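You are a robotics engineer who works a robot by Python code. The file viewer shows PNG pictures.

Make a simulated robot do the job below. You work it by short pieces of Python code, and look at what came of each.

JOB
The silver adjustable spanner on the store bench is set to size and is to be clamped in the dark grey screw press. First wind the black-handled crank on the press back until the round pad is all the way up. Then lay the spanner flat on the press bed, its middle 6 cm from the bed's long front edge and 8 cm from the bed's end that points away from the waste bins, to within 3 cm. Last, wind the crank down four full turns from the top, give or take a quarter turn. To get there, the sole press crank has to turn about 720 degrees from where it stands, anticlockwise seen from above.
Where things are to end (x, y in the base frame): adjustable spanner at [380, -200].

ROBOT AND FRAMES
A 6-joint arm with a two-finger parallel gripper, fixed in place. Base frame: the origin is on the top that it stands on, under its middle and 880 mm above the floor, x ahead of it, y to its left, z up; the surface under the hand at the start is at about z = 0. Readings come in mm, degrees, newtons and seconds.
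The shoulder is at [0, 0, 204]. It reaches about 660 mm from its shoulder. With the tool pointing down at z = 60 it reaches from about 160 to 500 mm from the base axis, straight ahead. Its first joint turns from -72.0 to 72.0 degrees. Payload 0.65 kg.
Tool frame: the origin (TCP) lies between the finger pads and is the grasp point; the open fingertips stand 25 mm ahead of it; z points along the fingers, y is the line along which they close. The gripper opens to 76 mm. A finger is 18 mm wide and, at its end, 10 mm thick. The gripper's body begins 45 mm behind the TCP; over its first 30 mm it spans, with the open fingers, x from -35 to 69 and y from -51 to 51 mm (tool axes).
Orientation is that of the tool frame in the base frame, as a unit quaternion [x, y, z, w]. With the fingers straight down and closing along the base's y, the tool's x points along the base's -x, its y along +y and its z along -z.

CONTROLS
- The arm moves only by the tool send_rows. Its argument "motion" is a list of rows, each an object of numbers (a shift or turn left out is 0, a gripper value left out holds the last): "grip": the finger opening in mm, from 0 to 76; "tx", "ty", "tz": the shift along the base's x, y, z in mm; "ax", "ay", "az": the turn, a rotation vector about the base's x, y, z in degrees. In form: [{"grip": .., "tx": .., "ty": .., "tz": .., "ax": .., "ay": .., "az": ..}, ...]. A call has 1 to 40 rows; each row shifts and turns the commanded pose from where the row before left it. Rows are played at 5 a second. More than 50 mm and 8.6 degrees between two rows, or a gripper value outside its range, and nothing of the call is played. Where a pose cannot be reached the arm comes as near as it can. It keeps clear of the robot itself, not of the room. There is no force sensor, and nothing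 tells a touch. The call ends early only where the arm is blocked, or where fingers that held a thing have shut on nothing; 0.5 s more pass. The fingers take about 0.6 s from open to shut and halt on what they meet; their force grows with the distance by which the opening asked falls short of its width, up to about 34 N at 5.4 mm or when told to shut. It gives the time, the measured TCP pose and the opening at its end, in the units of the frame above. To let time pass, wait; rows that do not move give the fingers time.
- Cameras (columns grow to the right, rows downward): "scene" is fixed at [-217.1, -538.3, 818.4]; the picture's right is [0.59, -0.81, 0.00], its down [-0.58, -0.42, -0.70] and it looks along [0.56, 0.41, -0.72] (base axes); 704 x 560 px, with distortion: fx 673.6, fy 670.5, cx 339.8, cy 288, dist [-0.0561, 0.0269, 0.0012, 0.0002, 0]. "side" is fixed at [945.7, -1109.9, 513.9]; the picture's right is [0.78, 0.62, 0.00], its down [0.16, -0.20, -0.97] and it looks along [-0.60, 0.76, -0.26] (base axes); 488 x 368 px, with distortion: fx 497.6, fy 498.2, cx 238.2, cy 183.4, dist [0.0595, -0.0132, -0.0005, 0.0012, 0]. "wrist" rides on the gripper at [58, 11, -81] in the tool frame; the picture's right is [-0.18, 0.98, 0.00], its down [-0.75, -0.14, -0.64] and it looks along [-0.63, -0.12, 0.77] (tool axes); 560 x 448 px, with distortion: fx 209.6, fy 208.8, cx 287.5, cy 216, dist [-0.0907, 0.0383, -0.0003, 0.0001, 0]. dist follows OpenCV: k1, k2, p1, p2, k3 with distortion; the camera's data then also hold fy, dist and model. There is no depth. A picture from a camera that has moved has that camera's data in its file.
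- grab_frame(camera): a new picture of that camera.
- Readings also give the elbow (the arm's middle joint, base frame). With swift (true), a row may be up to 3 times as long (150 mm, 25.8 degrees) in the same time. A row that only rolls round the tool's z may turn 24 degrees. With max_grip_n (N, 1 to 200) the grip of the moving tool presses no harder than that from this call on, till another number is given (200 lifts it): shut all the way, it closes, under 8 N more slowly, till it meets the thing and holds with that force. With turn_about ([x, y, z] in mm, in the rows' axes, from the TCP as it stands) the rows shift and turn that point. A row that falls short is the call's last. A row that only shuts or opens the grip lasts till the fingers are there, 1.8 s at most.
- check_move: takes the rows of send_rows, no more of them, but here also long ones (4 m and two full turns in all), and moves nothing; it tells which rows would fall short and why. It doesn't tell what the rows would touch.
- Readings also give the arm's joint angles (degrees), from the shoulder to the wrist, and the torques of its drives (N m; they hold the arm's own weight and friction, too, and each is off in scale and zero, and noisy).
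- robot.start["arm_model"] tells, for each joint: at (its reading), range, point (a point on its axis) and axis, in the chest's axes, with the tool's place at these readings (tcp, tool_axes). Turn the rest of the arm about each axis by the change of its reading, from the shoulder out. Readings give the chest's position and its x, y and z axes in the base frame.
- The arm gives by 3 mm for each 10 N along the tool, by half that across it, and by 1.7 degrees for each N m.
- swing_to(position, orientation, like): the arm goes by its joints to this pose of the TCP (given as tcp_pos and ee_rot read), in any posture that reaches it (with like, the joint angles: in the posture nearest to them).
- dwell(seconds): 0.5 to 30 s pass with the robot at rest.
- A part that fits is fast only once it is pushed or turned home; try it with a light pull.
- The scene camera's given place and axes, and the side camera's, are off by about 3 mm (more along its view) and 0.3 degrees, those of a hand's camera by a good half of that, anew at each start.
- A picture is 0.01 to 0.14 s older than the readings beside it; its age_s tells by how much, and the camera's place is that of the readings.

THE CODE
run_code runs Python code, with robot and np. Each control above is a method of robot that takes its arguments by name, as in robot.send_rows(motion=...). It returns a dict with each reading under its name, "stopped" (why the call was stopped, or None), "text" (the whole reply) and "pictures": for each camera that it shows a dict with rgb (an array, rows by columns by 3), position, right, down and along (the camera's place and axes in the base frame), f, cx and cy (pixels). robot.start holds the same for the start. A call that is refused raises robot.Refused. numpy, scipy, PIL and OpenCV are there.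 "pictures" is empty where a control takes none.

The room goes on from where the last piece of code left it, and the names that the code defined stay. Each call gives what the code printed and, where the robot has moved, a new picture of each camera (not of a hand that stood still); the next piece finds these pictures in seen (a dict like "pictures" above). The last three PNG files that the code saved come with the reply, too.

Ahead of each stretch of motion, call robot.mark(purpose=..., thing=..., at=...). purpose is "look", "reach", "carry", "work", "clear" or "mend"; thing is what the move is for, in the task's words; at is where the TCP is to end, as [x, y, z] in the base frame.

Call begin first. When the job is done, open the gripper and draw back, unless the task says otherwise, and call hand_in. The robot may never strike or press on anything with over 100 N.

Request:
begin()

```text
The code runs in /workdir/runs/start0.
time: 0.0
tcp_pos: [129.5, -202.0, 398.8]
ee_rot: [0.0, 1.0, 0.0, 0.0]
finger_gap: 76.0
joint angles: [57.3, 6.5, 0.0, 36.1, 0.0, 90.0, -57.3]
joint torques: [0.55, -3.49, -0.15, -3.08, -0.06, 0.01, -0.02]
elbow: [10.7, -19.4, 403.2]
chest position: [0.1, 0.5, 204.2]
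chest axes: [[1.0, -0.0002, 0.0], [0.0002, 1.0, 0.0], [0.0, 0.0, 1.0]]
at 0 s; pictures: scene, wrist, side
```

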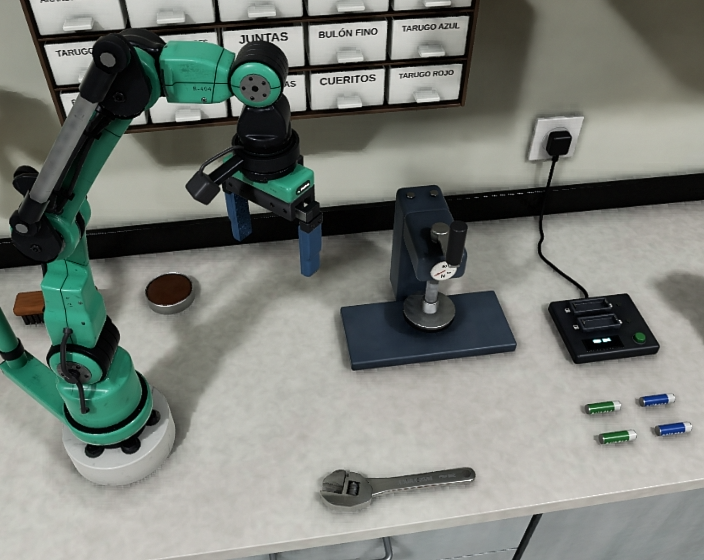

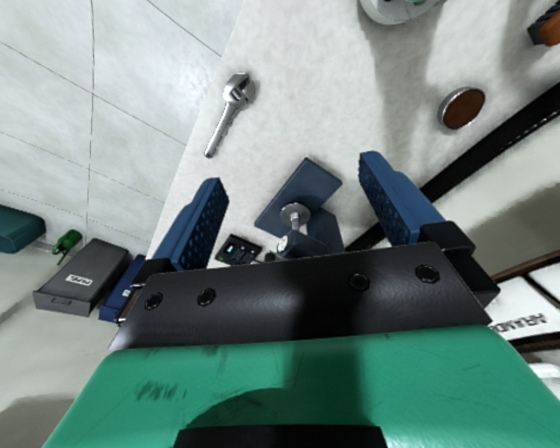

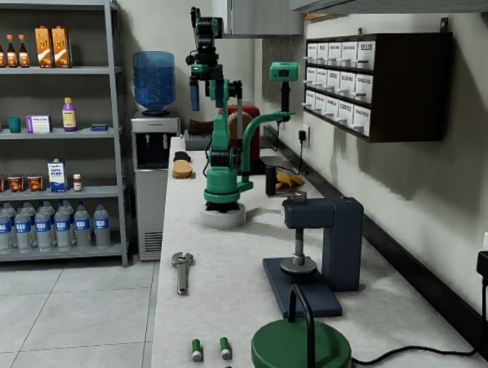

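```python
import cv2, json
from PIL import Image
s=robot.start
for k,v in s.items():
    if k!='pictures': print(k,v)
for c,p in s['pictures'].items():
    print(c,{k:v for k,v in p.items() if k!='rgb'})
def crop(p,box,sc,name):
    im=Image.fromarray(p['rgb']).crop(box)
    im=im.resize((im.width*sc,im.height*sc),Image.BICUBIC); im.save(name)
P=s['pictures']
crop(P['scene'],(330,170,530,380),5,'a.png')
crop(P['side'],(250,180,380,330),7,'b.png')
crop(P['scene'],(300,440,500,530),5,'c.png')
```

```text
stopped None
text time: 0.0
tcp_pos: [129.5, -202.0, 398.8]
ee_rot: [0.0, 1.0, 0.0, 0.0]
finger_gap: 76.0
joint angles: [57.3, 6.5, 0.0, 36.1, 0.0, 90.0, -57.3]
joint torques: [0.55, -3.49, -0.15, -3.08, -0.06, 0.01, -0.02]
elbow: [10.7, -19.4, 403.2]
chest position: [0.1, 0.5, 204.2]
chest axes: [[1.0, -0.0002, 0.0], [0.0002, 1.0, 0.0], [0.0, 0.0, 1.0]]
time 0.0
tcp_pos [129.5, -202.0, 398.8]
ee_rot [0.0, 1.0, 0.0, 0.0]
finger_gap 76.0
joint angles [57.3, 6.5, 0.0, 36.1, 0.0, 90.0, -57.3]
joint torques [0.55, -3.49, -0.15, -3.08, -0.06, 0.01, -0.02]
elbow [10.7, -19.4, 403.2]
chest position [0.1, 0.5, 204.2]
chest axes [[1.0, -0.0002, 0.0], [0.0002, 1.0, 0.0], [0.0, 0.0, 1.0]]
arm_model {'at': [57.31, 6.53, 0.0, 36.09, -0.01, 90.0, -57.3], 'range': [[-69.0, 69.0], [-52.0, 84.0], [0.0, 0.0], [28.0, 167.0], [-164.0, 164.0], [-115.0, 115.0], [-172.0, 172.0]], 'point': [[0.0, 0.0, -104.0], [0.0, 0.0, 0.0], [3.7, -5.7, 59.6], [12.3, -19.1, 198.7], [75.9, -118.3, 360.3], [129.9, -202.5, 360.3], [129.9, -202.5, 301.3]], 'axis': [[0.0, 0.0, -1.0], [0.0, 0.0, 0.0], [0.0, 0.0, 0.0], [0.0, 0.0, 0.0], [0.5401, -0.8416, 0.0], [0.8416, 0.5401, -0.0001], [-0.0001, -0.0001, -1.0]], 'slides': [False, False, False, False, False, False, False], 'tcp': [129.9, -202.5, 194.3], 'tool_axes': [[-1.0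, 0.0003, 0.0001], [0.0002, 1.0, -0.0001], [-0.0001, -0.0001, -1.0]]}
scene {'position': array([-217.1, -538.3,  818.4]), 'right': array([ 0.5916, -0.8062,  0.    ]), 'down': array([-0.5789, -0.4248, -0.696 ]), 'along': array([ 0.5612,  0.4118, -0.718 ]), 'f': 673.6, 'cx': 339.8, 'cy': 288.0, 'fy': 670.5, 'dist': array([-0.0561,  0.0269,  0.0012,  0.0002,  0.    ]), 'model': 'radial', 'age_s': 0.094}
wrist {'position': array([  70.4, -189.7,  479. ]), 'right': array([ 0.1848,  0.9828, -0.0014]), 'down': array([ 0.7521, -0.1405,  0.6438]), 'along': array([ 0.6325, -0.12  , -0.7652]), 'f': 209.6, 'cx': 287.5, 'cy': 216.0, 'fy': 208.8, 'dist': array([-0.0907,  0.0383, -0.0003,  0.0001,  0.    ]), 'model': 'radial', 'age_s': 0.037}
side {'position': array([  945.7, -1109.9,   513.9]), 'right': array([0.7833, 0.6216, 0.    ]), 'down': array([ 0.16  , -0.2016, -0.9663]), 'along': array([-0.6007,  0.7569, -0.2574]), 'f': 497.6, 'cx': 238.2, 'cy': 183.4, 'fy': 498.2, 'dist': array([ 0.0595, -0.0132, -0.0005,  0.0012,  0.    ]), 'model': 'radial', 'age_s': 0.045}
at 0 s; pictures: a.png, b.png, c.png
```

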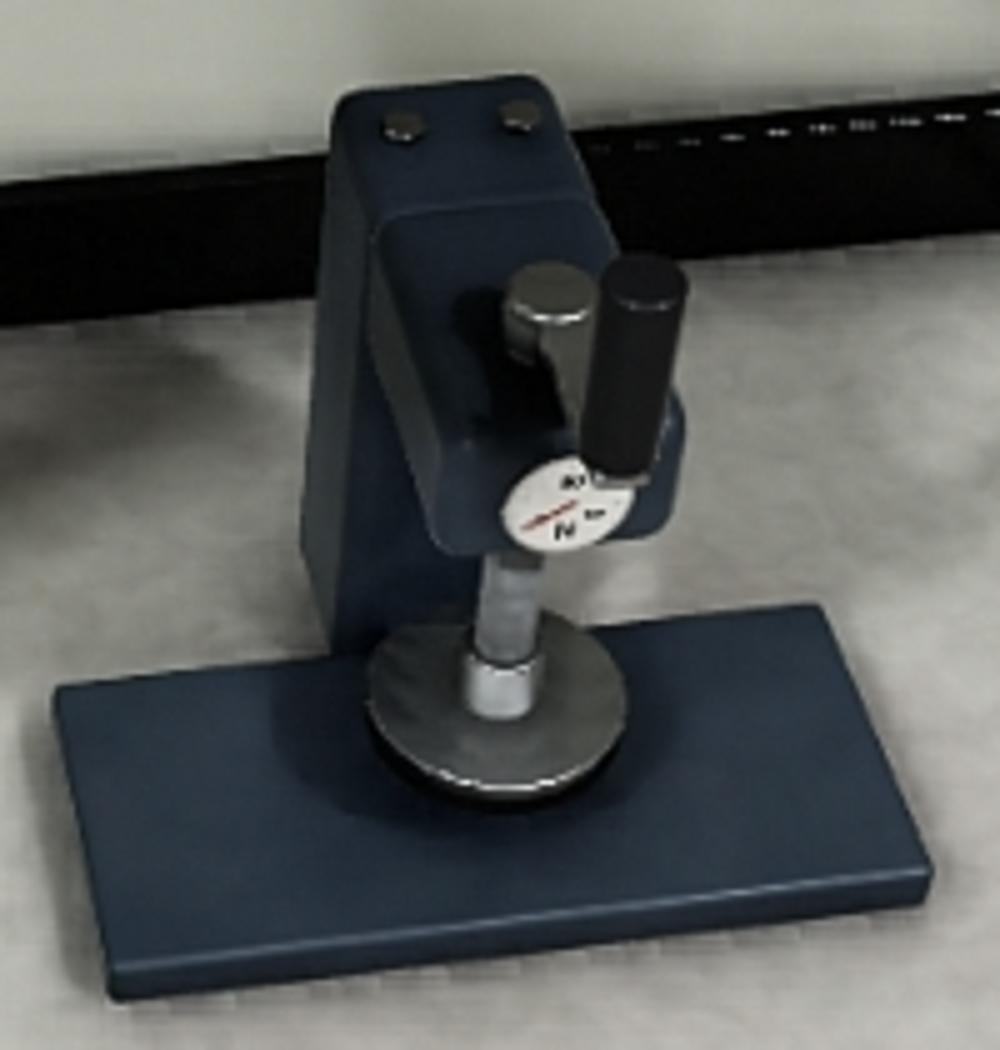

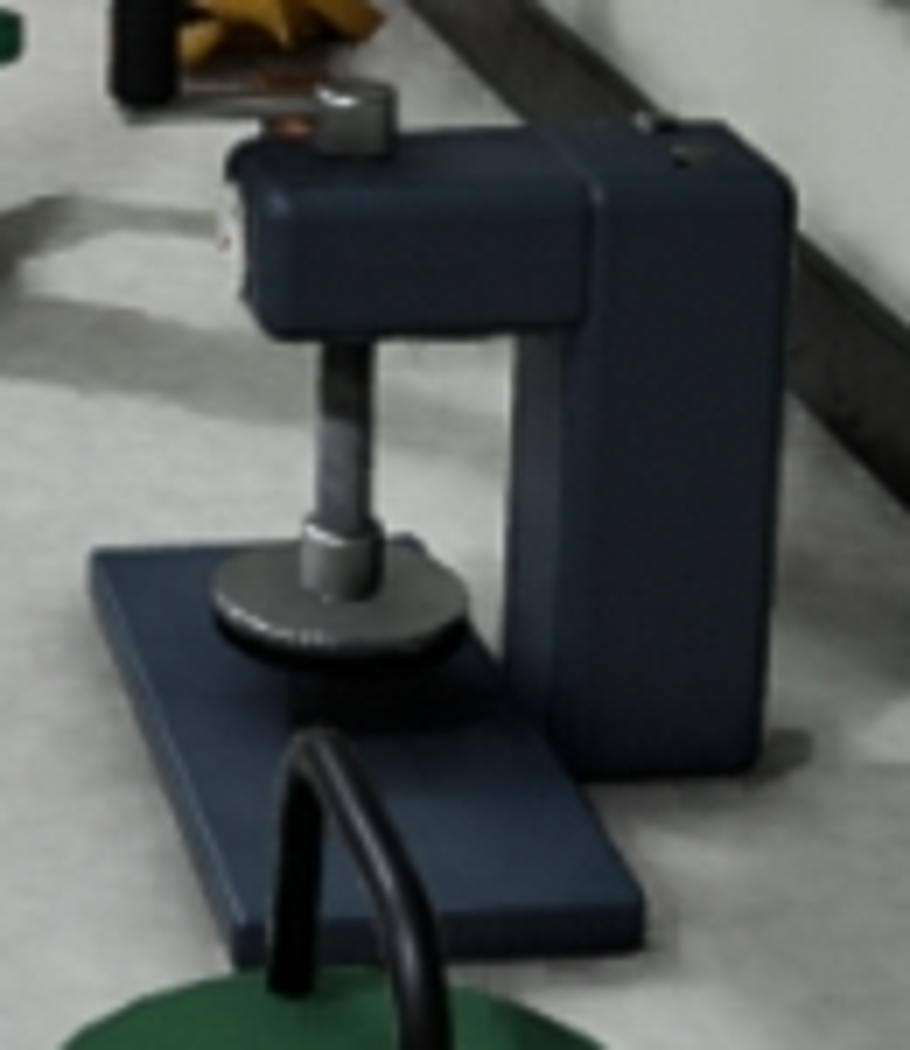

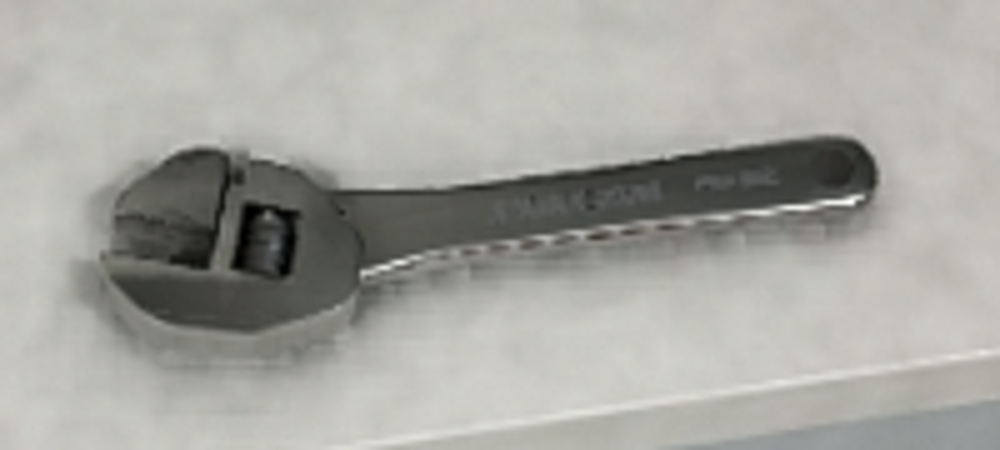

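```python
from scipy.spatial.transform import Rotation as R
from scipy.optimize import least_squares
np.set_printoptions(precision=1,suppress=True,linewidth=150)
def K(p): return np.array([[p['f'],0,p['cx']],[0,p['fy'],p['cy']],[0,0,1.]])
def Rm(p): return np.array([p['right'],p['down'],p['along']],float)
def ray(p,uv):
    n=cv2.undistortPointsIter(np.array([[uv]],float),K(p),np.array(p['dist'],float),None,None,(3,100,1e-9))[0,0]
    d=Rm(p).T@np.array([n[0],n[1],1]); return np.array(p['position'],float),d/np.linalg.norm(d)
def proj(p,X):
    X=np.atleast_2d(np.array(X,float)); Xc=(X-p['position'])@Rm(p).T
    return cv2.projectPoints(Xc,np.zeros(3),np.zeros(3),K(p),np.array(p['dist'],float))[0][:,0]
def onz(p,uv,z):
    o,d=ray(p,uv); return o+d*(z-o[2])/d[2]
def tri(*obs):
    A=np.zeros((3,3));b=np.zeros(3);rs=[]
    for p,uv in obs:
        o,d=ray(p,uv);M=np.eye(3)-np.outer(d,d);A+=M;b+=M@o;rs.append((o,M))
    X=np.linalg.solve(A,b); return X,np.array([np.linalg.norm(M@(X-o)) for o,M in rs])
sc,sd,wr=P['scene'],P['side'],P['wrist']
A=lambda x,y:(330+(x+.5)/5-.5,170+(y+.5)/5-.5)
B=lambda x,y:(250+(x+.5)/7-.5,180+(y+.5)/7-.5)
C=lambda x,y:(300+(x+.5)/5-.5,440+(y+.5)/5-.5)
for n,a,b in [('hub top',(552,290),(356,90)),('bed FL',(108,965),(90,550)),('bed BL',(53,690),(413,537)),('bed BR',(820,603),(643,903)),('bed FR',(934,866),(236,928)),('pad top',(497,700),(340,592)),('handle bot',(618,458),(147,100))]:
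    print(n,*tri((sc,A(*a)),(sd,B(*b))))
for n,c in [('tip',(100,255)),('end',(878,170)),('neck',(350,230)),('mid',(600,200))]:
    print(n,onz(sc,C(*c),8))
crop(P['side'],(245,145,325,215),12,'a.png')
crop(P['side'],(160,240,210,305),14,'b.png')
crop(P['wrist'],(190,55,360,275),5,'c.png')
```

```text
hub top [ 420.3 -238.2  224.5] [1.1 1.1]
bed FL [ 289.3 -187.7   23.8] [0.1 0.1]
bed BL [ 370.7 -107.5   22.9] [1.1 1.1]
bed BR [ 551.9 -288.    22.1] [0.7 0.7]
bed FR [ 470.4 -369.3   21.9] [0.5 0.5]
pad top [ 419.9 -238.8   61.1] [1.9 1.9]
handle bot [ 375.2 -284.1  223.1] [1.9 1.9]
tip [ 103.7 -270.3    8. ]
end [ 244.9 -422.1    8. ]
neck [ 148.  -318.7    8. ]
mid [ 194. -367.    8.]
at 0 s; pictures: a.png, b.png, c.png
```

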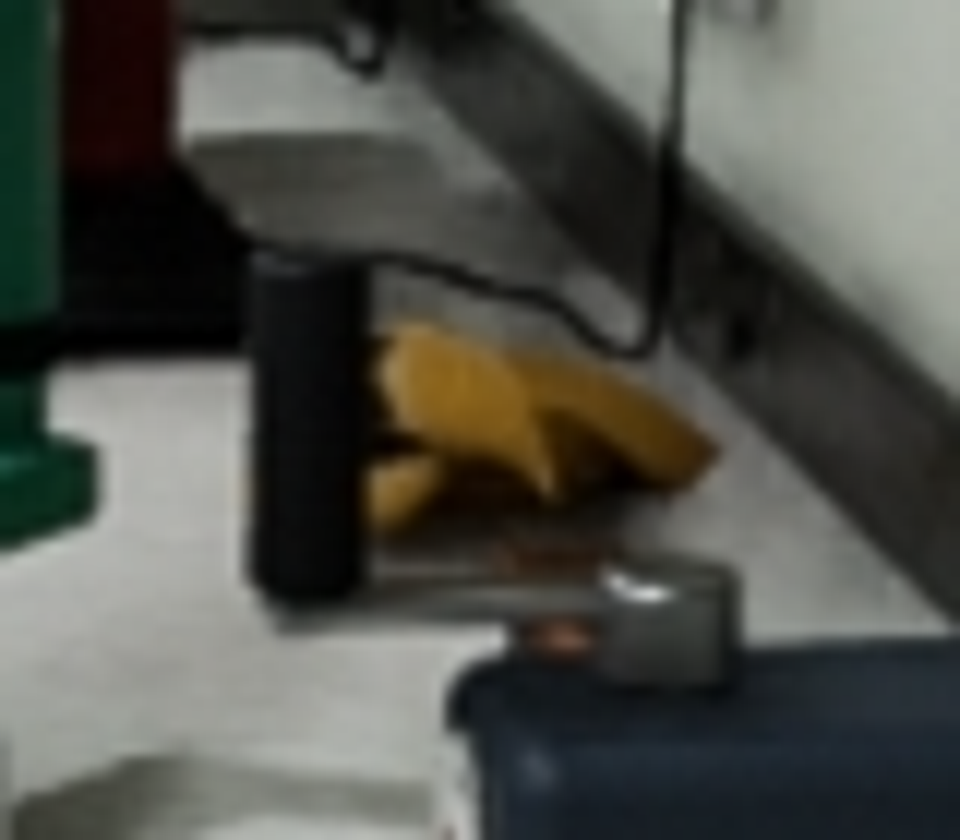

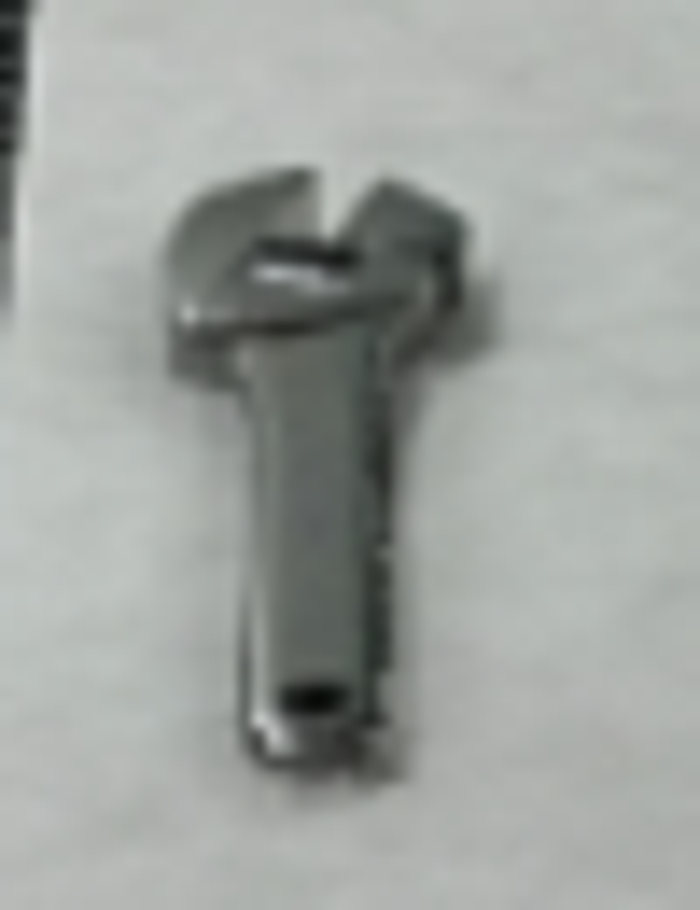

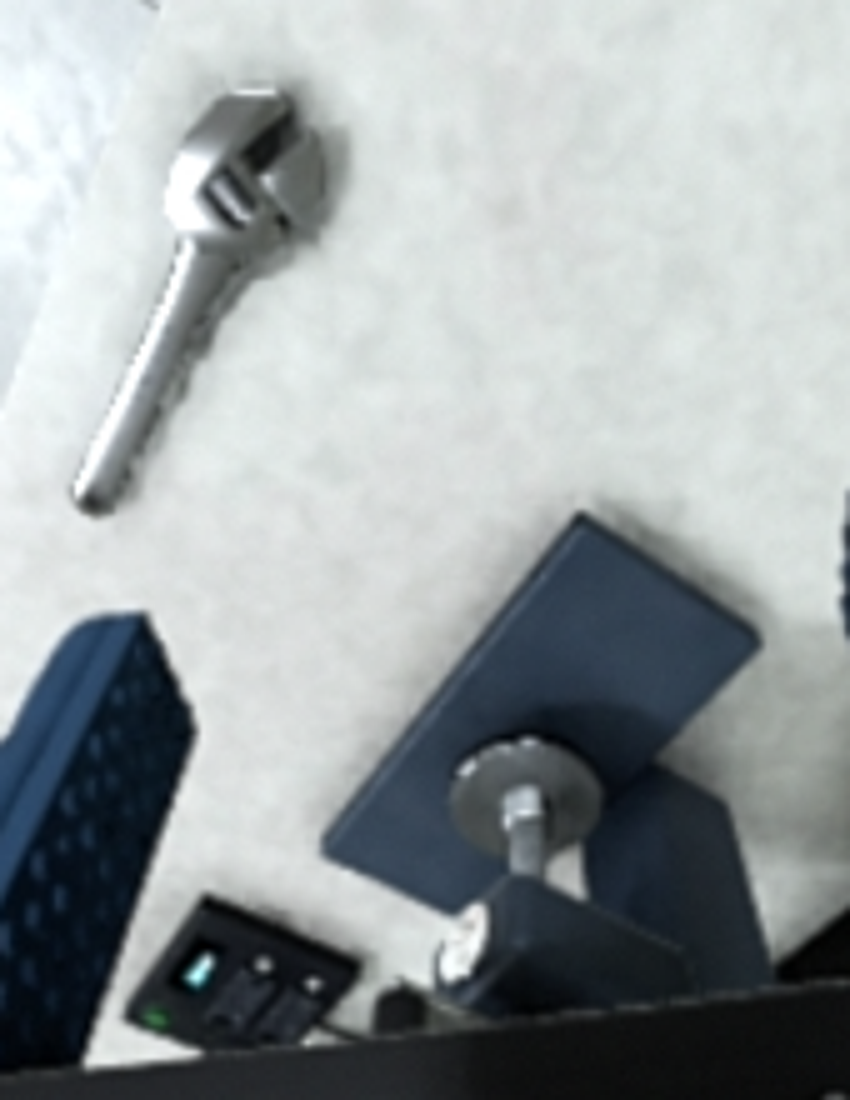

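```python
D=lambda x,y:(245+(x+.5)/12-.5,145+(y+.5)/12-.5)
print('handle top',*tri((sc,A(643,282)),(sd,D(310,262))))
print('hub top',*tri((sc,A(552,290)),(sd,D(670,574))))
for n,a in [('head FL',(440,445)),('head FR',(682,415)),('col BL',(335,95)),('col BR',(545,75))]:
    print(n,onz(sc,A(*a),203))
def ori(yaw,tilt):
    # fingers lean outward (towards yaw) by tilt; camera on the robot's side
    return R.from_euler('z',yaw,degrees=True)*R.from_euler('y',-tilt,degrees=True)*R.from_quat([0,1,0,0])
cur_p=np.array(s['tcp_pos']);cur_R=R.from_quat(s['ee_rot'])
def mkrows(poses,p0=None,R0=None):
    p=cur_p if p0 is None else p0; r=cur_R if R0 is None else R0; rows=[]
    for q in poses:
        d=np.array(q[0])-p; a=(q[1]*r.inv()).as_rotvec(degrees=True)
        row=dict(tx=float(d[0]),ty=float(d[1]),tz=float(d[2]),ax=float(a[0]),ay=float(a[1]),az=float(a[2]))
        if len(q)>2 and q[2] is not None: row['grip']=float(q[2])
        rows.append(row);p=np.array(q[0]);r=q[1]
    return rows
ax=np.array([420.2,-238.3]);rad=64
for tilt in (30,35,40,45,55):
    o=ori(-30,tilt)
    poses=[(np.r_[ax+rad*np.array([np.cos(t),np.sin(t)]),262],o) for t in np.radians(-135+np.arange(0,361,15))]
    print(tilt,robot.check_move(motion=mkrows(poses))['text'])
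```

```text
handle top [ 374.  -283.8  282.4] [1. 1.]
hub top [ 420.2 -238.2  224.6] [1.1 1.1]
head FL [ 369.3 -236.4  203. ]
head FR [ 418.  -282.7  203. ]
col BL [ 481. -131.  203.]
col BR [ 526.8 -176.4  203. ]
30 would fall short: row 6, 7, 8, 9, 10, 11 (row 6: the arm is stretched; short by 18.0 mm and 0.0 degrees; another posture of the arm reaches the last pose)
35 every row is in reach
40 every row is in reach
45 every row is in reach
55 every row is in reach
at 0 s; pictures: scene, wrist, side
```

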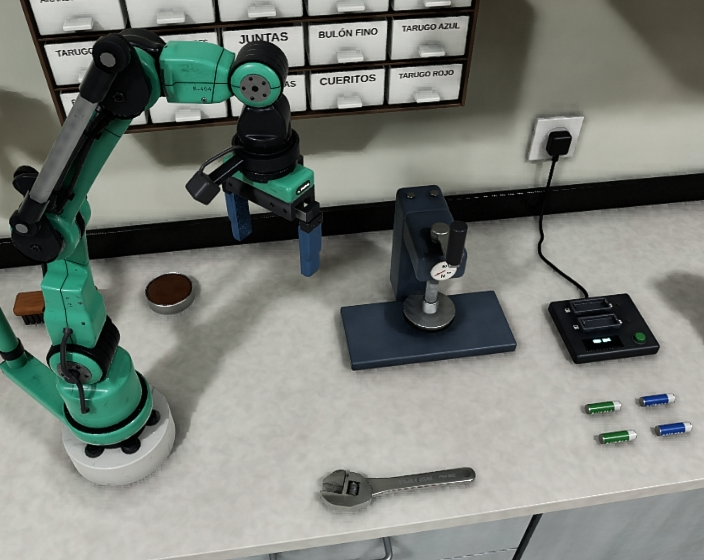

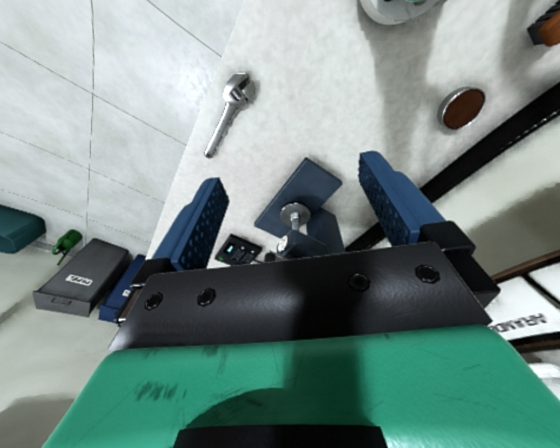

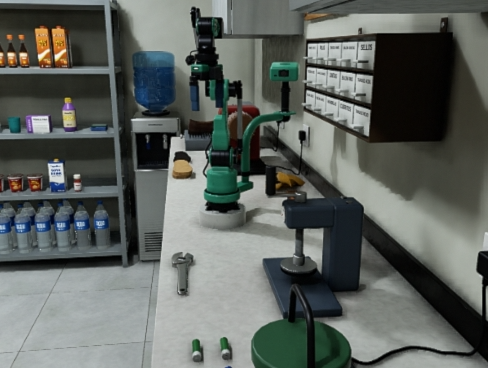

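```python
from scipy.spatial.transform import Slerp
from scipy.interpolate import CubicSpline
log=[]
def send(poses,**kw):
    global cur_p,cur_R,last
    r=robot.send_rows(motion=mkrows(poses),**kw)
    cur_p=np.array(poses[-1][0],float);cur_R=poses[-1][1];last=r;log.append((cur_p.copy(),cur_R,r))
    e=(R.from_quat(r['ee_rot'])*cur_R.inv()).as_rotvec(degrees=True)
    print('t',r['time'],'stop',r['stopped'],'tcp',r['tcp_pos'],'err',np.array(r['tcp_pos'])-cur_p,'rot',e,'gap',r['finger_gap'],'tq',r['joint torques'])
    return r
def ease(n):
    t=np.arange(1,n+1)/n; return t*t*(3-2*t)
def bez(ctrl,t):
    c=[np.array(x,float) for x in ctrl]
    while len(c)>1: c=[a*(1-t)+b*t for a,b in zip(c[:-1],c[1:])]
    return c[0]
def path(ctrl,R1,n,grip=None,p0=None,R0=None):
    p0=cur_p if p0 is None else p0;R0=cur_R if R0 is None else R0
    sl=Slerp([0,1],R.concatenate([R0,R1]))
    return [(bez([p0]+list(ctrl),t),sl(t),grip) for t in ease(n)]
oc=ori(-30,45); zc=oc.apply([0,0,1])
H=np.array([374.3,-284,260]); pre=H-55*zc
print(pre)
robot.mark(purpose='reach',thing='black handle of the press crank',at=H.tolist())
r=send(path([pre-60*zc,pre],oc,12,grip=50))
print(r['text'])
```

```text
[ 340.6 -264.6  298.9]
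t 2.8 stop None tcp [342.1, -263.6, 297.5] err [ 1.5  1.  -1.4] rot [ 0.1 -0.1 -0.2] gap 50.0 tq [0.39, -5.59, -0.25, -4.89, 0.07, -0.42, 0.01]
time: 2.8
tcp_pos: [342.1, -263.6, 297.5]
ee_rot: [0.241, 0.892, -0.099, 0.37]
finger_gap: 50.0
joint angles: [40.6, 4.7, 0.0, 86.5, 10.4, 46.0, -14.7]
joint torques: [0.39, -5.59, -0.25, -4.89, 0.07, -0.42, 0.01]
elbow: [10.5, -9.9, 401.6]
joints allow a turn about the tool's z of: [180.0, -150.0]
chest position: [0.1, 0.5, 204.2]
chest axes: [[1.0, 0.0, 0.0], [0.0, 1.0, 0.0], [0.0, 0.0, 1.0]]
at 3 s; pictures: scene, wrist, side
```

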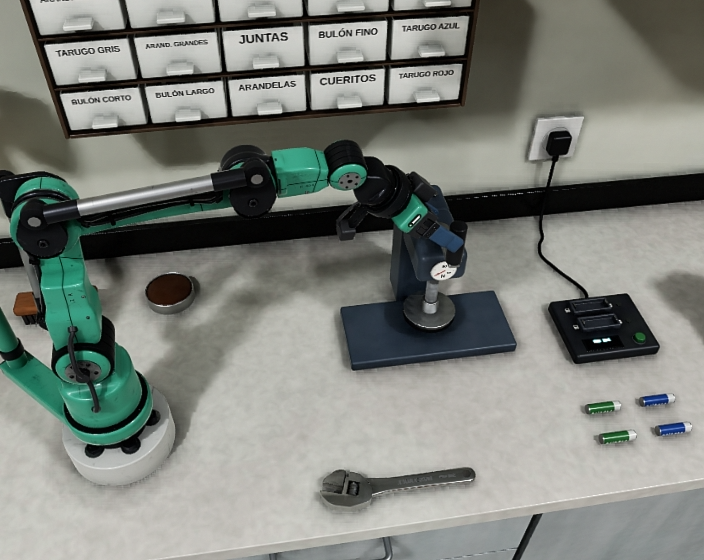

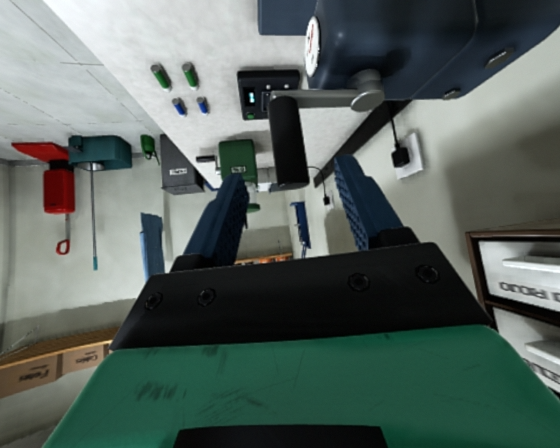

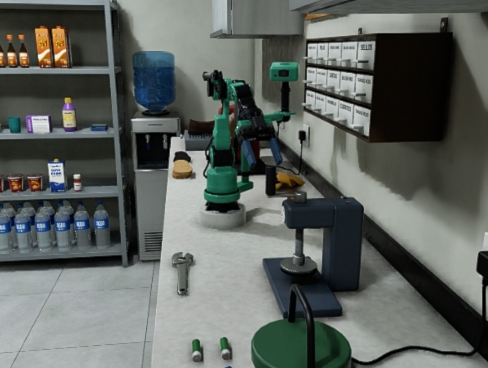

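```python
from PIL import ImageDraw
S1=dict(seen);r1=last
def circ(c,r_,z,n=40):
    t=np.linspace(0,2*np.pi,n); return np.c_[c[0]+r_*np.cos(t),c[1]+r_*np.sin(t),np.full(n,z)]
def over(p,box,scl,name,lines=(),gamma=1):
    a=(255*(p['rgb']/255.)**gamma).astype(np.uint8)
    im=Image.fromarray(a).crop(box); im=im.resize((im.width*scl,im.height*scl),Image.BICUBIC); d=ImageDraw.Draw(im)
    for L in lines:
        uv=(proj(p,L)-np.array(box[:2])+.5)*scl-.5
        if len(uv)==1: x,y=uv[0]; d.ellipse((x-3,y-3,x+3,y+3),outline=(255,255,0))
        else: d.line([tuple(x) for x in uv],fill=(255,0,0),width=1)
    im.save(name); return im
def fingers(r):
    Rr=R.from_quat(r['ee_rot']);p=np.array(r['tcp_pos']);g=r['finger_gap']/2
    return [p+Rr.apply([[-9,s_*g,-10],[-9,s_*g,25],[9,s_*g,25],[9,s_*g,-10],[9,s_*g,25],[9,s_*(g+10),25],[-9,s_*(g+10),25],[-9,s_*g,25]]) for s_ in(1,-1)]
L=[circ(ax,12,224.5),circ(H,10,282.4),circ(H,10,223)]+fingers(r1)
over(S1['wrist'],(210,50,400,220),6,'a.png',L,.7)
over(S1['scene'],(400,190,490,290),10,'b.png',L,.7)
over(S1['side'],(230,125,320,215),11,'c.png',L,.7)
print({k:v for k,v in S1['wrist'].items() if k!='rgb'})
```

```text
{'position': array([ 262.2, -204.5,  314. ]), 'right': array([0.6, 0.8, 0.1]), 'down': array([-0. , -0.2,  1. ]), 'along': array([ 0.8, -0.6, -0.1]), 'f': 209.6, 'cx': 287.5, 'cy': 216.0, 'fy': 208.8, 'dist': array([-0.1,  0. , -0. ,  0. ,  0. ]), 'model': 'radial', 'age_s': 0.045}
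at 3 s; pictures: a.png, b.png, c.png
```

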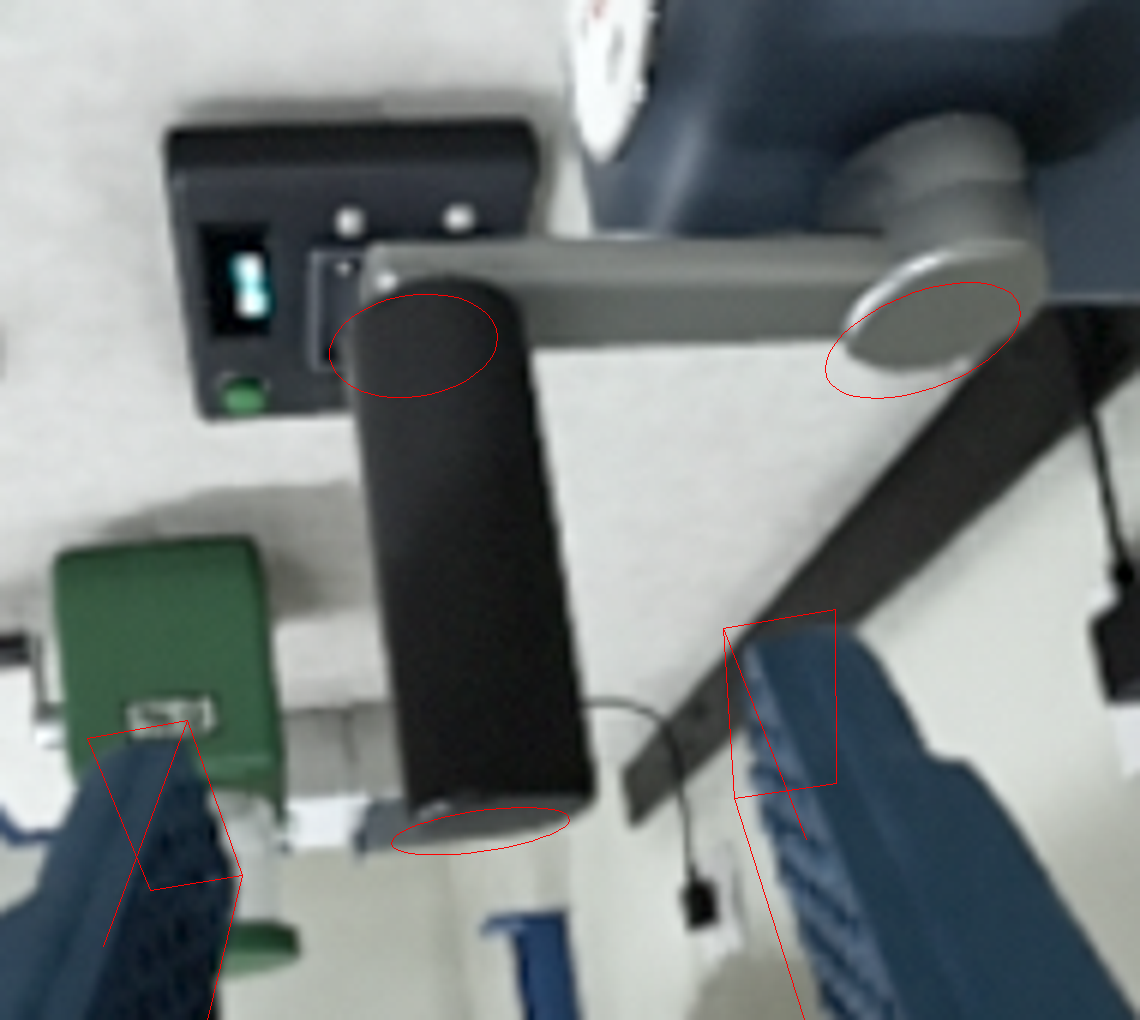

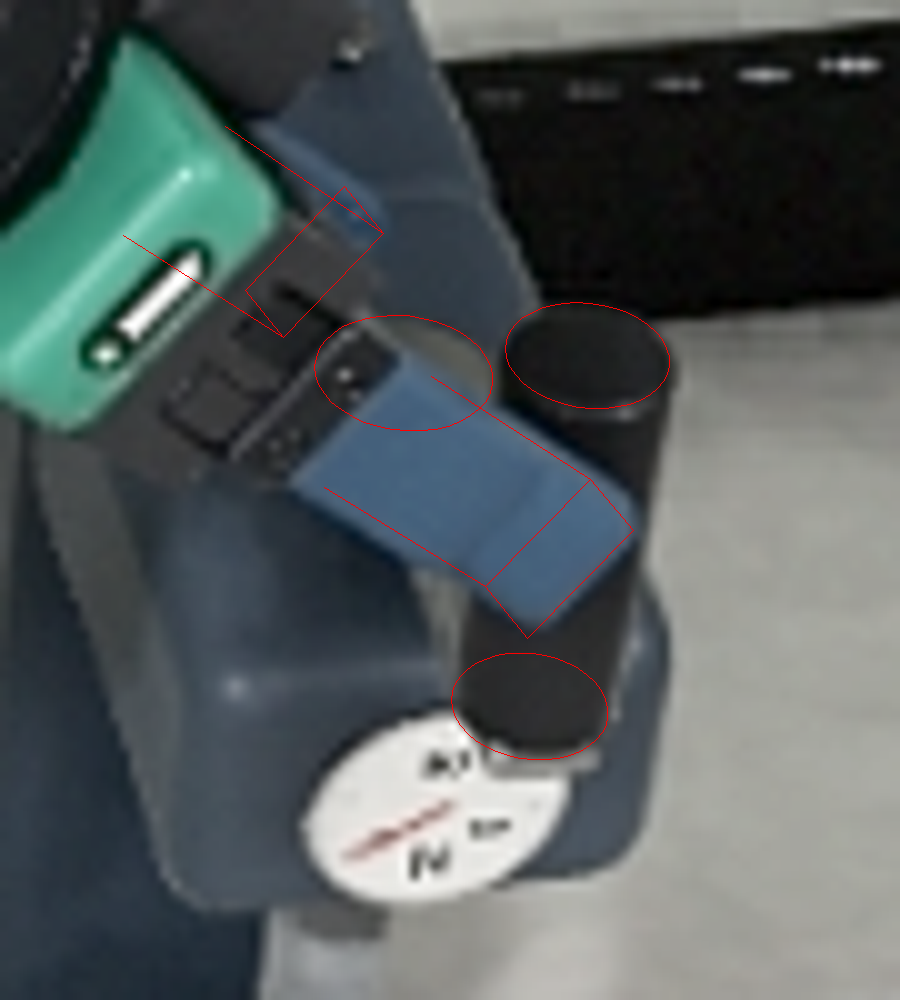

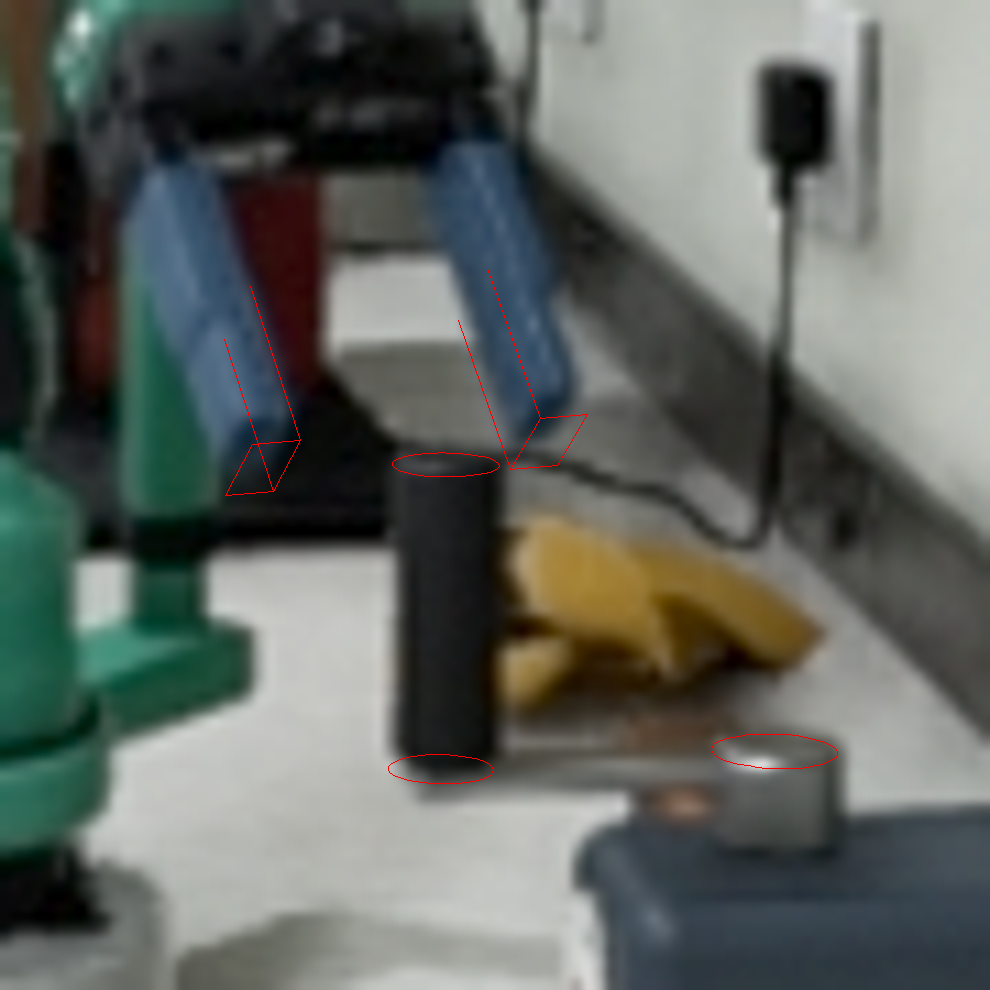

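```python
def U(box,scl): return lambda x,y:(box[0]+(x+.5)/scl-.5,box[1]+(y+.5)/scl-.5)
W1=U((210,50),6);SC1=U((400,190),10);SD1=U((230,125),11);W0=U((190,55),5);E=U((160,240),14)
def corr(p,x):
    q=dict(p);M=Rm(p);q['position']=np.array(p['position'])+M.T@x[:3]
    M2=R.from_rotvec(x[3:],degrees=True).as_matrix()@M
    q['right'],q['down'],q['along']=M2;return q
def tp(r,v): return np.array(r['tcp_pos'])+R.from_quat(r['ee_rot']).apply(v)
w1=S1['wrist']
obs=[('hub','scene',sc,A(552,290),.4),('hub','side',sd,D(670,574),.4),('hub','wrist',w1,W1(944,307),.6),
('ht','scene',sc,SC1(589,359),.4),('ht','side',sd,SD1(447,463),.4),('ht','wrist',w1,W1(502,815),.6),
('FL','scene',sc,A(108,965),.7),('FL','side',sd,B(90,550),.7),('FL','wrist',wr,W0(580,520),.8),
('BL','scene',sc,A(53,690),.7),('BL','side',sd,B(413,537),.7),('BL','wrist',wr,W0(763,642),.8),
('BR','scene',sc,A(820,603),.7),('BR','side',sd,B(643,903),.7),
('FR','scene',sc,A(934,866),.7),('FR','side',sd,B(236,928),.7),('FR','wrist',wr,W0(322,853),.8),
('hole','scene',sc,C(835,166),.5),('hole','side',sd,E(313,697),.5)]
known=[(tp(r1,[0,0,25]),'wrist',w1,W1(478,754),1),(tp(r1,[0,-35,25]),'scene',sc,SC1(589,580),.7),
(tp(r1,[0,-30,25]),'side',sd,SD1(252,446),.7),(tp(r1,[0,30,25]),'side',sd,SD1(540,419),.7)]
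def ba():
    global CX,PT
    names=sorted({o[0] for o in obs});cams=['scene','side','wrist']
    x0=np.r_[np.zeros(18),np.concatenate([tri(*[(o[2],o[3]) for o in obs if o[0]==n])[0] for n in names])]
    def f(x):
        cx={c:x[6*i:6*i+6] for i,c in enumerate(cams)};pt={n:x[18+3*i:21+3*i] for i,n in enumerate(names)}
        res=[(proj(corr(p,cx[c]),pt[n])[0]-uv)/sg for n,c,p,uv,sg in obs]
        res+=[(proj(corr(p,cx[c]),X)[0]-uv)/sg for X,c,p,uv,sg in known]
        for c in cams: res.append(cx[c]/np.array([2.5,2.5,4,.25,.25,.25])/(0.6 if c=='wrist' else 1))
        zz=np.array([pt[n][2] for n in('FL','BL','BR','FR')]);res.append((zz-zz.mean())/.5)
        return np.concatenate(res)
    o=least_squares(f,x0);x=o.x
    CX={c:x[6*i:6*i+6] for i,c in enumerate(cams)};PT={n:x[18+3*i:21+3*i] for i,n in enumerate(names)}
    print(o.fun);print({c:np.round(v,2).tolist() for c,v in CX.items()});print(PT)
ba()
d=PT['ht']-PT['hub'];print(np.hypot(*d[:2]),np.degrees(np.arctan2(d[1],d[0])),np.mean([PT[n] for n in('FL','BL','BR','FR')],0))
```

```text
[-0.4 -0.1 -0.3  0.7  0.   0.4  0.4 -0.5  0.1 -1.3 -0.4 -1.   0.1  1.  -0.1  0.2  1.4  1.  -0.1 -0.2 -0.4  0.  -0.   0.4  0.  -0.2 -0.1 -0.   0.
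  0.7  0.6 -0.5 -0.1  0.5 -0.1 -0.2 -0.3  0.2 -0.2  0.3 -0.   0.3  0.6  0.6  0.4  0.7 -0.1 -0.2 -0.7  0.3  0.3  0.2  0.3  0.1 -0.   0.6 -0.1 -0.4
 -0.7 -0.2  0.7  1.  -0.4 -0.4  0.2 -0.1 -0.1 -0.1]
{'scene': [-0.27, -0.49, -2.89, 0.08, 0.08, 0.05], 'side': [0.82, 0.35, -0.12, 0.16, -0.02, -0.11], 'wrist': [-1.11, -0.32, 1.68, 0.15, -0.06, -0.06]}
{'BL': array([ 370.8, -105.4,   18.5]), 'BR': array([ 552.9, -287. ,   18.5]), 'FL': array([ 289.2, -186.1,   18.6]), 'FR': array([ 471.2, -368.5,   18.5]), 'hole': array([ 236.5, -412.6,    9.7]), 'ht': array([ 375.4, -282.9,  280.4]), 'hub': array([ 421.3, -236.6,  221. ])}
65.2122651156873 -134.69998177868044 [ 421.  -236.7   18.5]
at 3 s; pictures: none, as the robot has not moved
```

```python
ax=np.array([421.2,-236.7]);rad=65.;ZH=258.
def hp(a): return np.r_[ax+rad*np.array([np.cos(np.radians(a)),np.sin(np.radians(a))]),ZH]
ang=-135.;H=hp(ang)
robot.mark(purpose='reach',thing='black handle of the press crank',at=H.tolist())
r=send(path([H],oc,5)+[(H,oc,0)],max_grip_n=25)
def cc(n,S=None): return corr((S or seen)[n],CX[n])
```

```text
t 6.0 stop None tcp [375.2, -283.3, 257.1] err [-0.  -0.6 -0.9] rot [ 0.   0.2 -0.3] gap 21.4 tq [-1.1, -6.11, -0.31, -5.06, 0.41, -0.52, 0.01]
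at 6 s; pictures: scene, wrist, side
```

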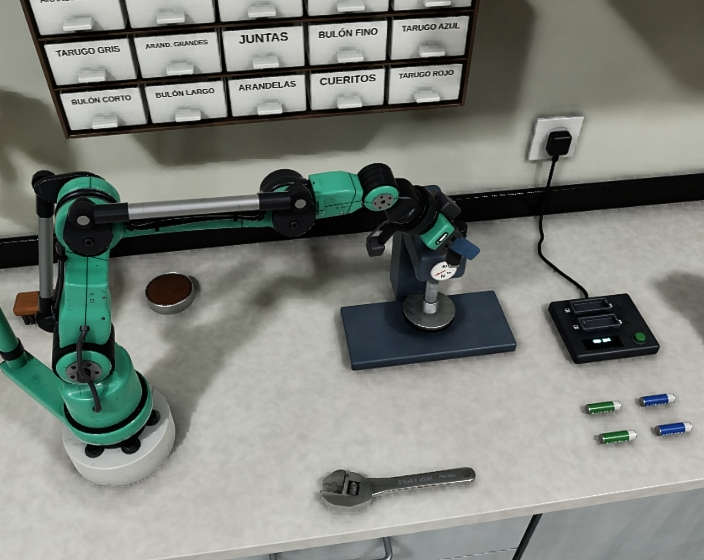

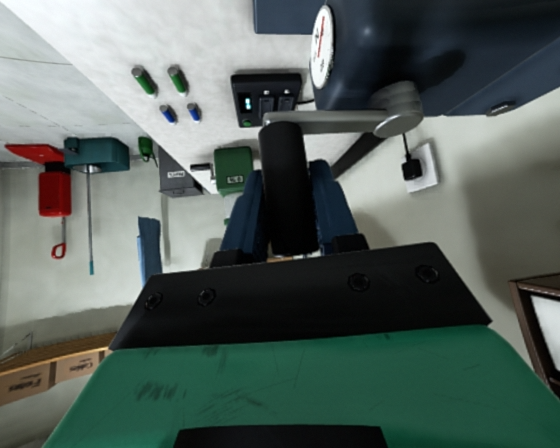

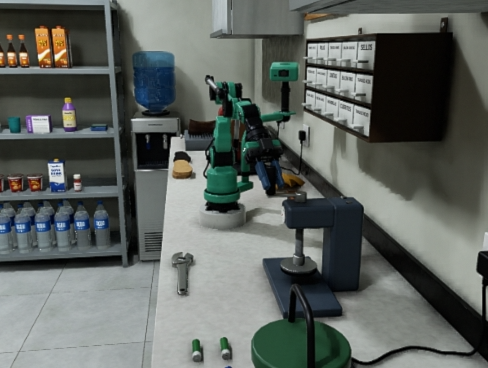

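```python
S2=dict(seen)
def wind(to,step=12.,**kw):
    global ang
    d=to-ang;n=max(2,int(np.ceil(abs(d)/step))+1)
    w=np.ones(n);w[0]=w[-1]=.5
    aa=ang+d*np.cumsum(w)/w.sum()
    r=send([(hp(a),oc) for a in aa],**kw);ang=to
    q=np.array(r['tcp_pos'][:2])-ax
    print('cmd',to,'lag',(np.degrees(np.arctan2(q[1],q[0]))-to+180)%360-180,'rad',np.hypot(*q))
    return r
robot.mark(purpose='work',thing='press crank, wound back until the pad is up',at=hp(-135+720).tolist())
r=wind(-15,10)
```

```text
t 8.9 stop None tcp [483.3, -255.5, 257.2] err [-0.7 -2.  -0.8] rot [-0.1  0.   0.1] gap 21.4 tq [-2.79, -9.01, -0.28, -4.54, 0.88, -0.23, 0.12]
cmd -15 lag -1.8430331632669663 rad 64.8833568798656
at 9 s; pictures: scene, wrist, side
```

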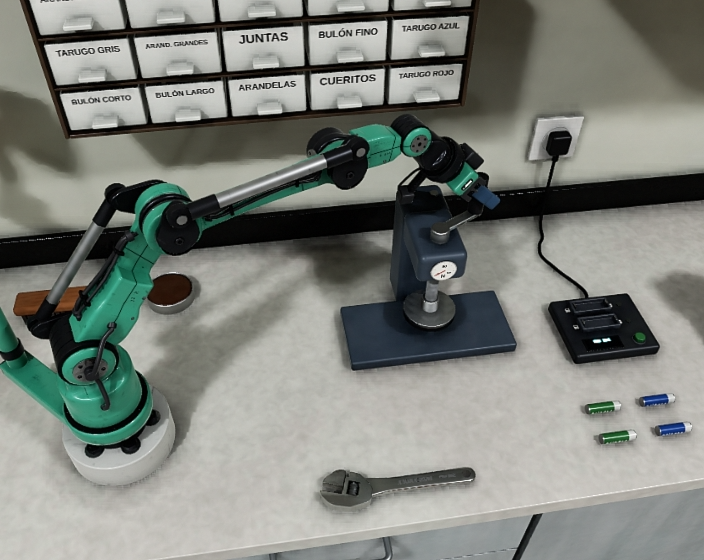

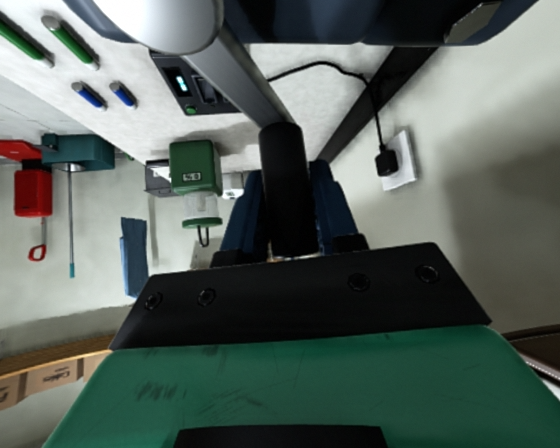

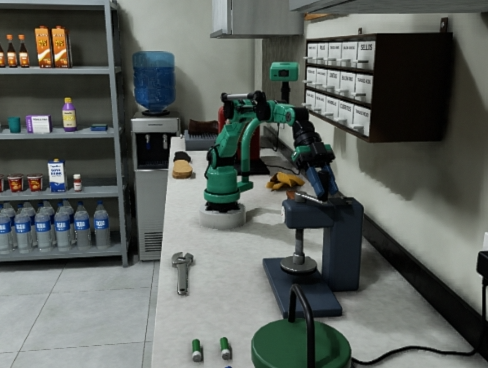

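```python
from scipy.ndimage import map_coordinates
def gray(p): return p['rgb'].astype(float).mean(2)
def padrise(S,ref=None,z0=57.):
    out=[]
    for n in('side','scene'):
        c0=cc(n,ref or P);c1=cc(n,S)
        # points on the pad's front rim, its collar and face
        dirn=c0['position'][:2]-ax;a0=np.arctan2(dirn[1],dirn[0])
        pts=[np.r_[ax+rr*np.array([np.cos(a0+t),np.sin(a0+t)]),z] for rr,zs in((37,np.arange(z0-7,z0+6,.7)),(12,np.arange(z0-2,z0+20,.7))) for z in zs for t in np.linspace(-1,1,25)]
        pts=np.array(pts)
        def smp(c,X): uv=proj(c,X);v=map_coordinates(gray(c),[uv[:,1],uv[:,0]],order=1);return (v-v.mean())/v.std()
        v0=smp(c0,pts);dz=np.arange(-25,40,.1);sco=[(v0*smp(c1,pts+[0,0,d])).mean() for d in dz]
        out.append((n,round(dz[np.argmax(sco)],1),round(max(sco),2)))
    return out
print(padrise(S2),padrise(seen))
def pair(Ss,n,box,scl,name,g=.7):
    ims=[over(S[n],box,scl,name,(),g) for S in Ss]
    Image.fromarray(np.hstack([np.array(i) for i in ims])).save(name)
pair([P,seen],'side',(270,220,330,290),10,'a.png')
pair([S2,seen],'wrist',(220,100,360,270),4,'b.png')
over(seen['scene'],(385,130,515,300),6,'c.png',(),.7)
```

```text
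[('side', np.float64(0.0), np.float64(1.0)), ('scene', np.float64(0.0), np.float64(0.99))] [('side', np.float64(2.4), np.float64(0.97)), ('scene', np.float64(2.6), np.float64(0.97))]
at 9 s; pictures: a.png, b.png, c.png
```

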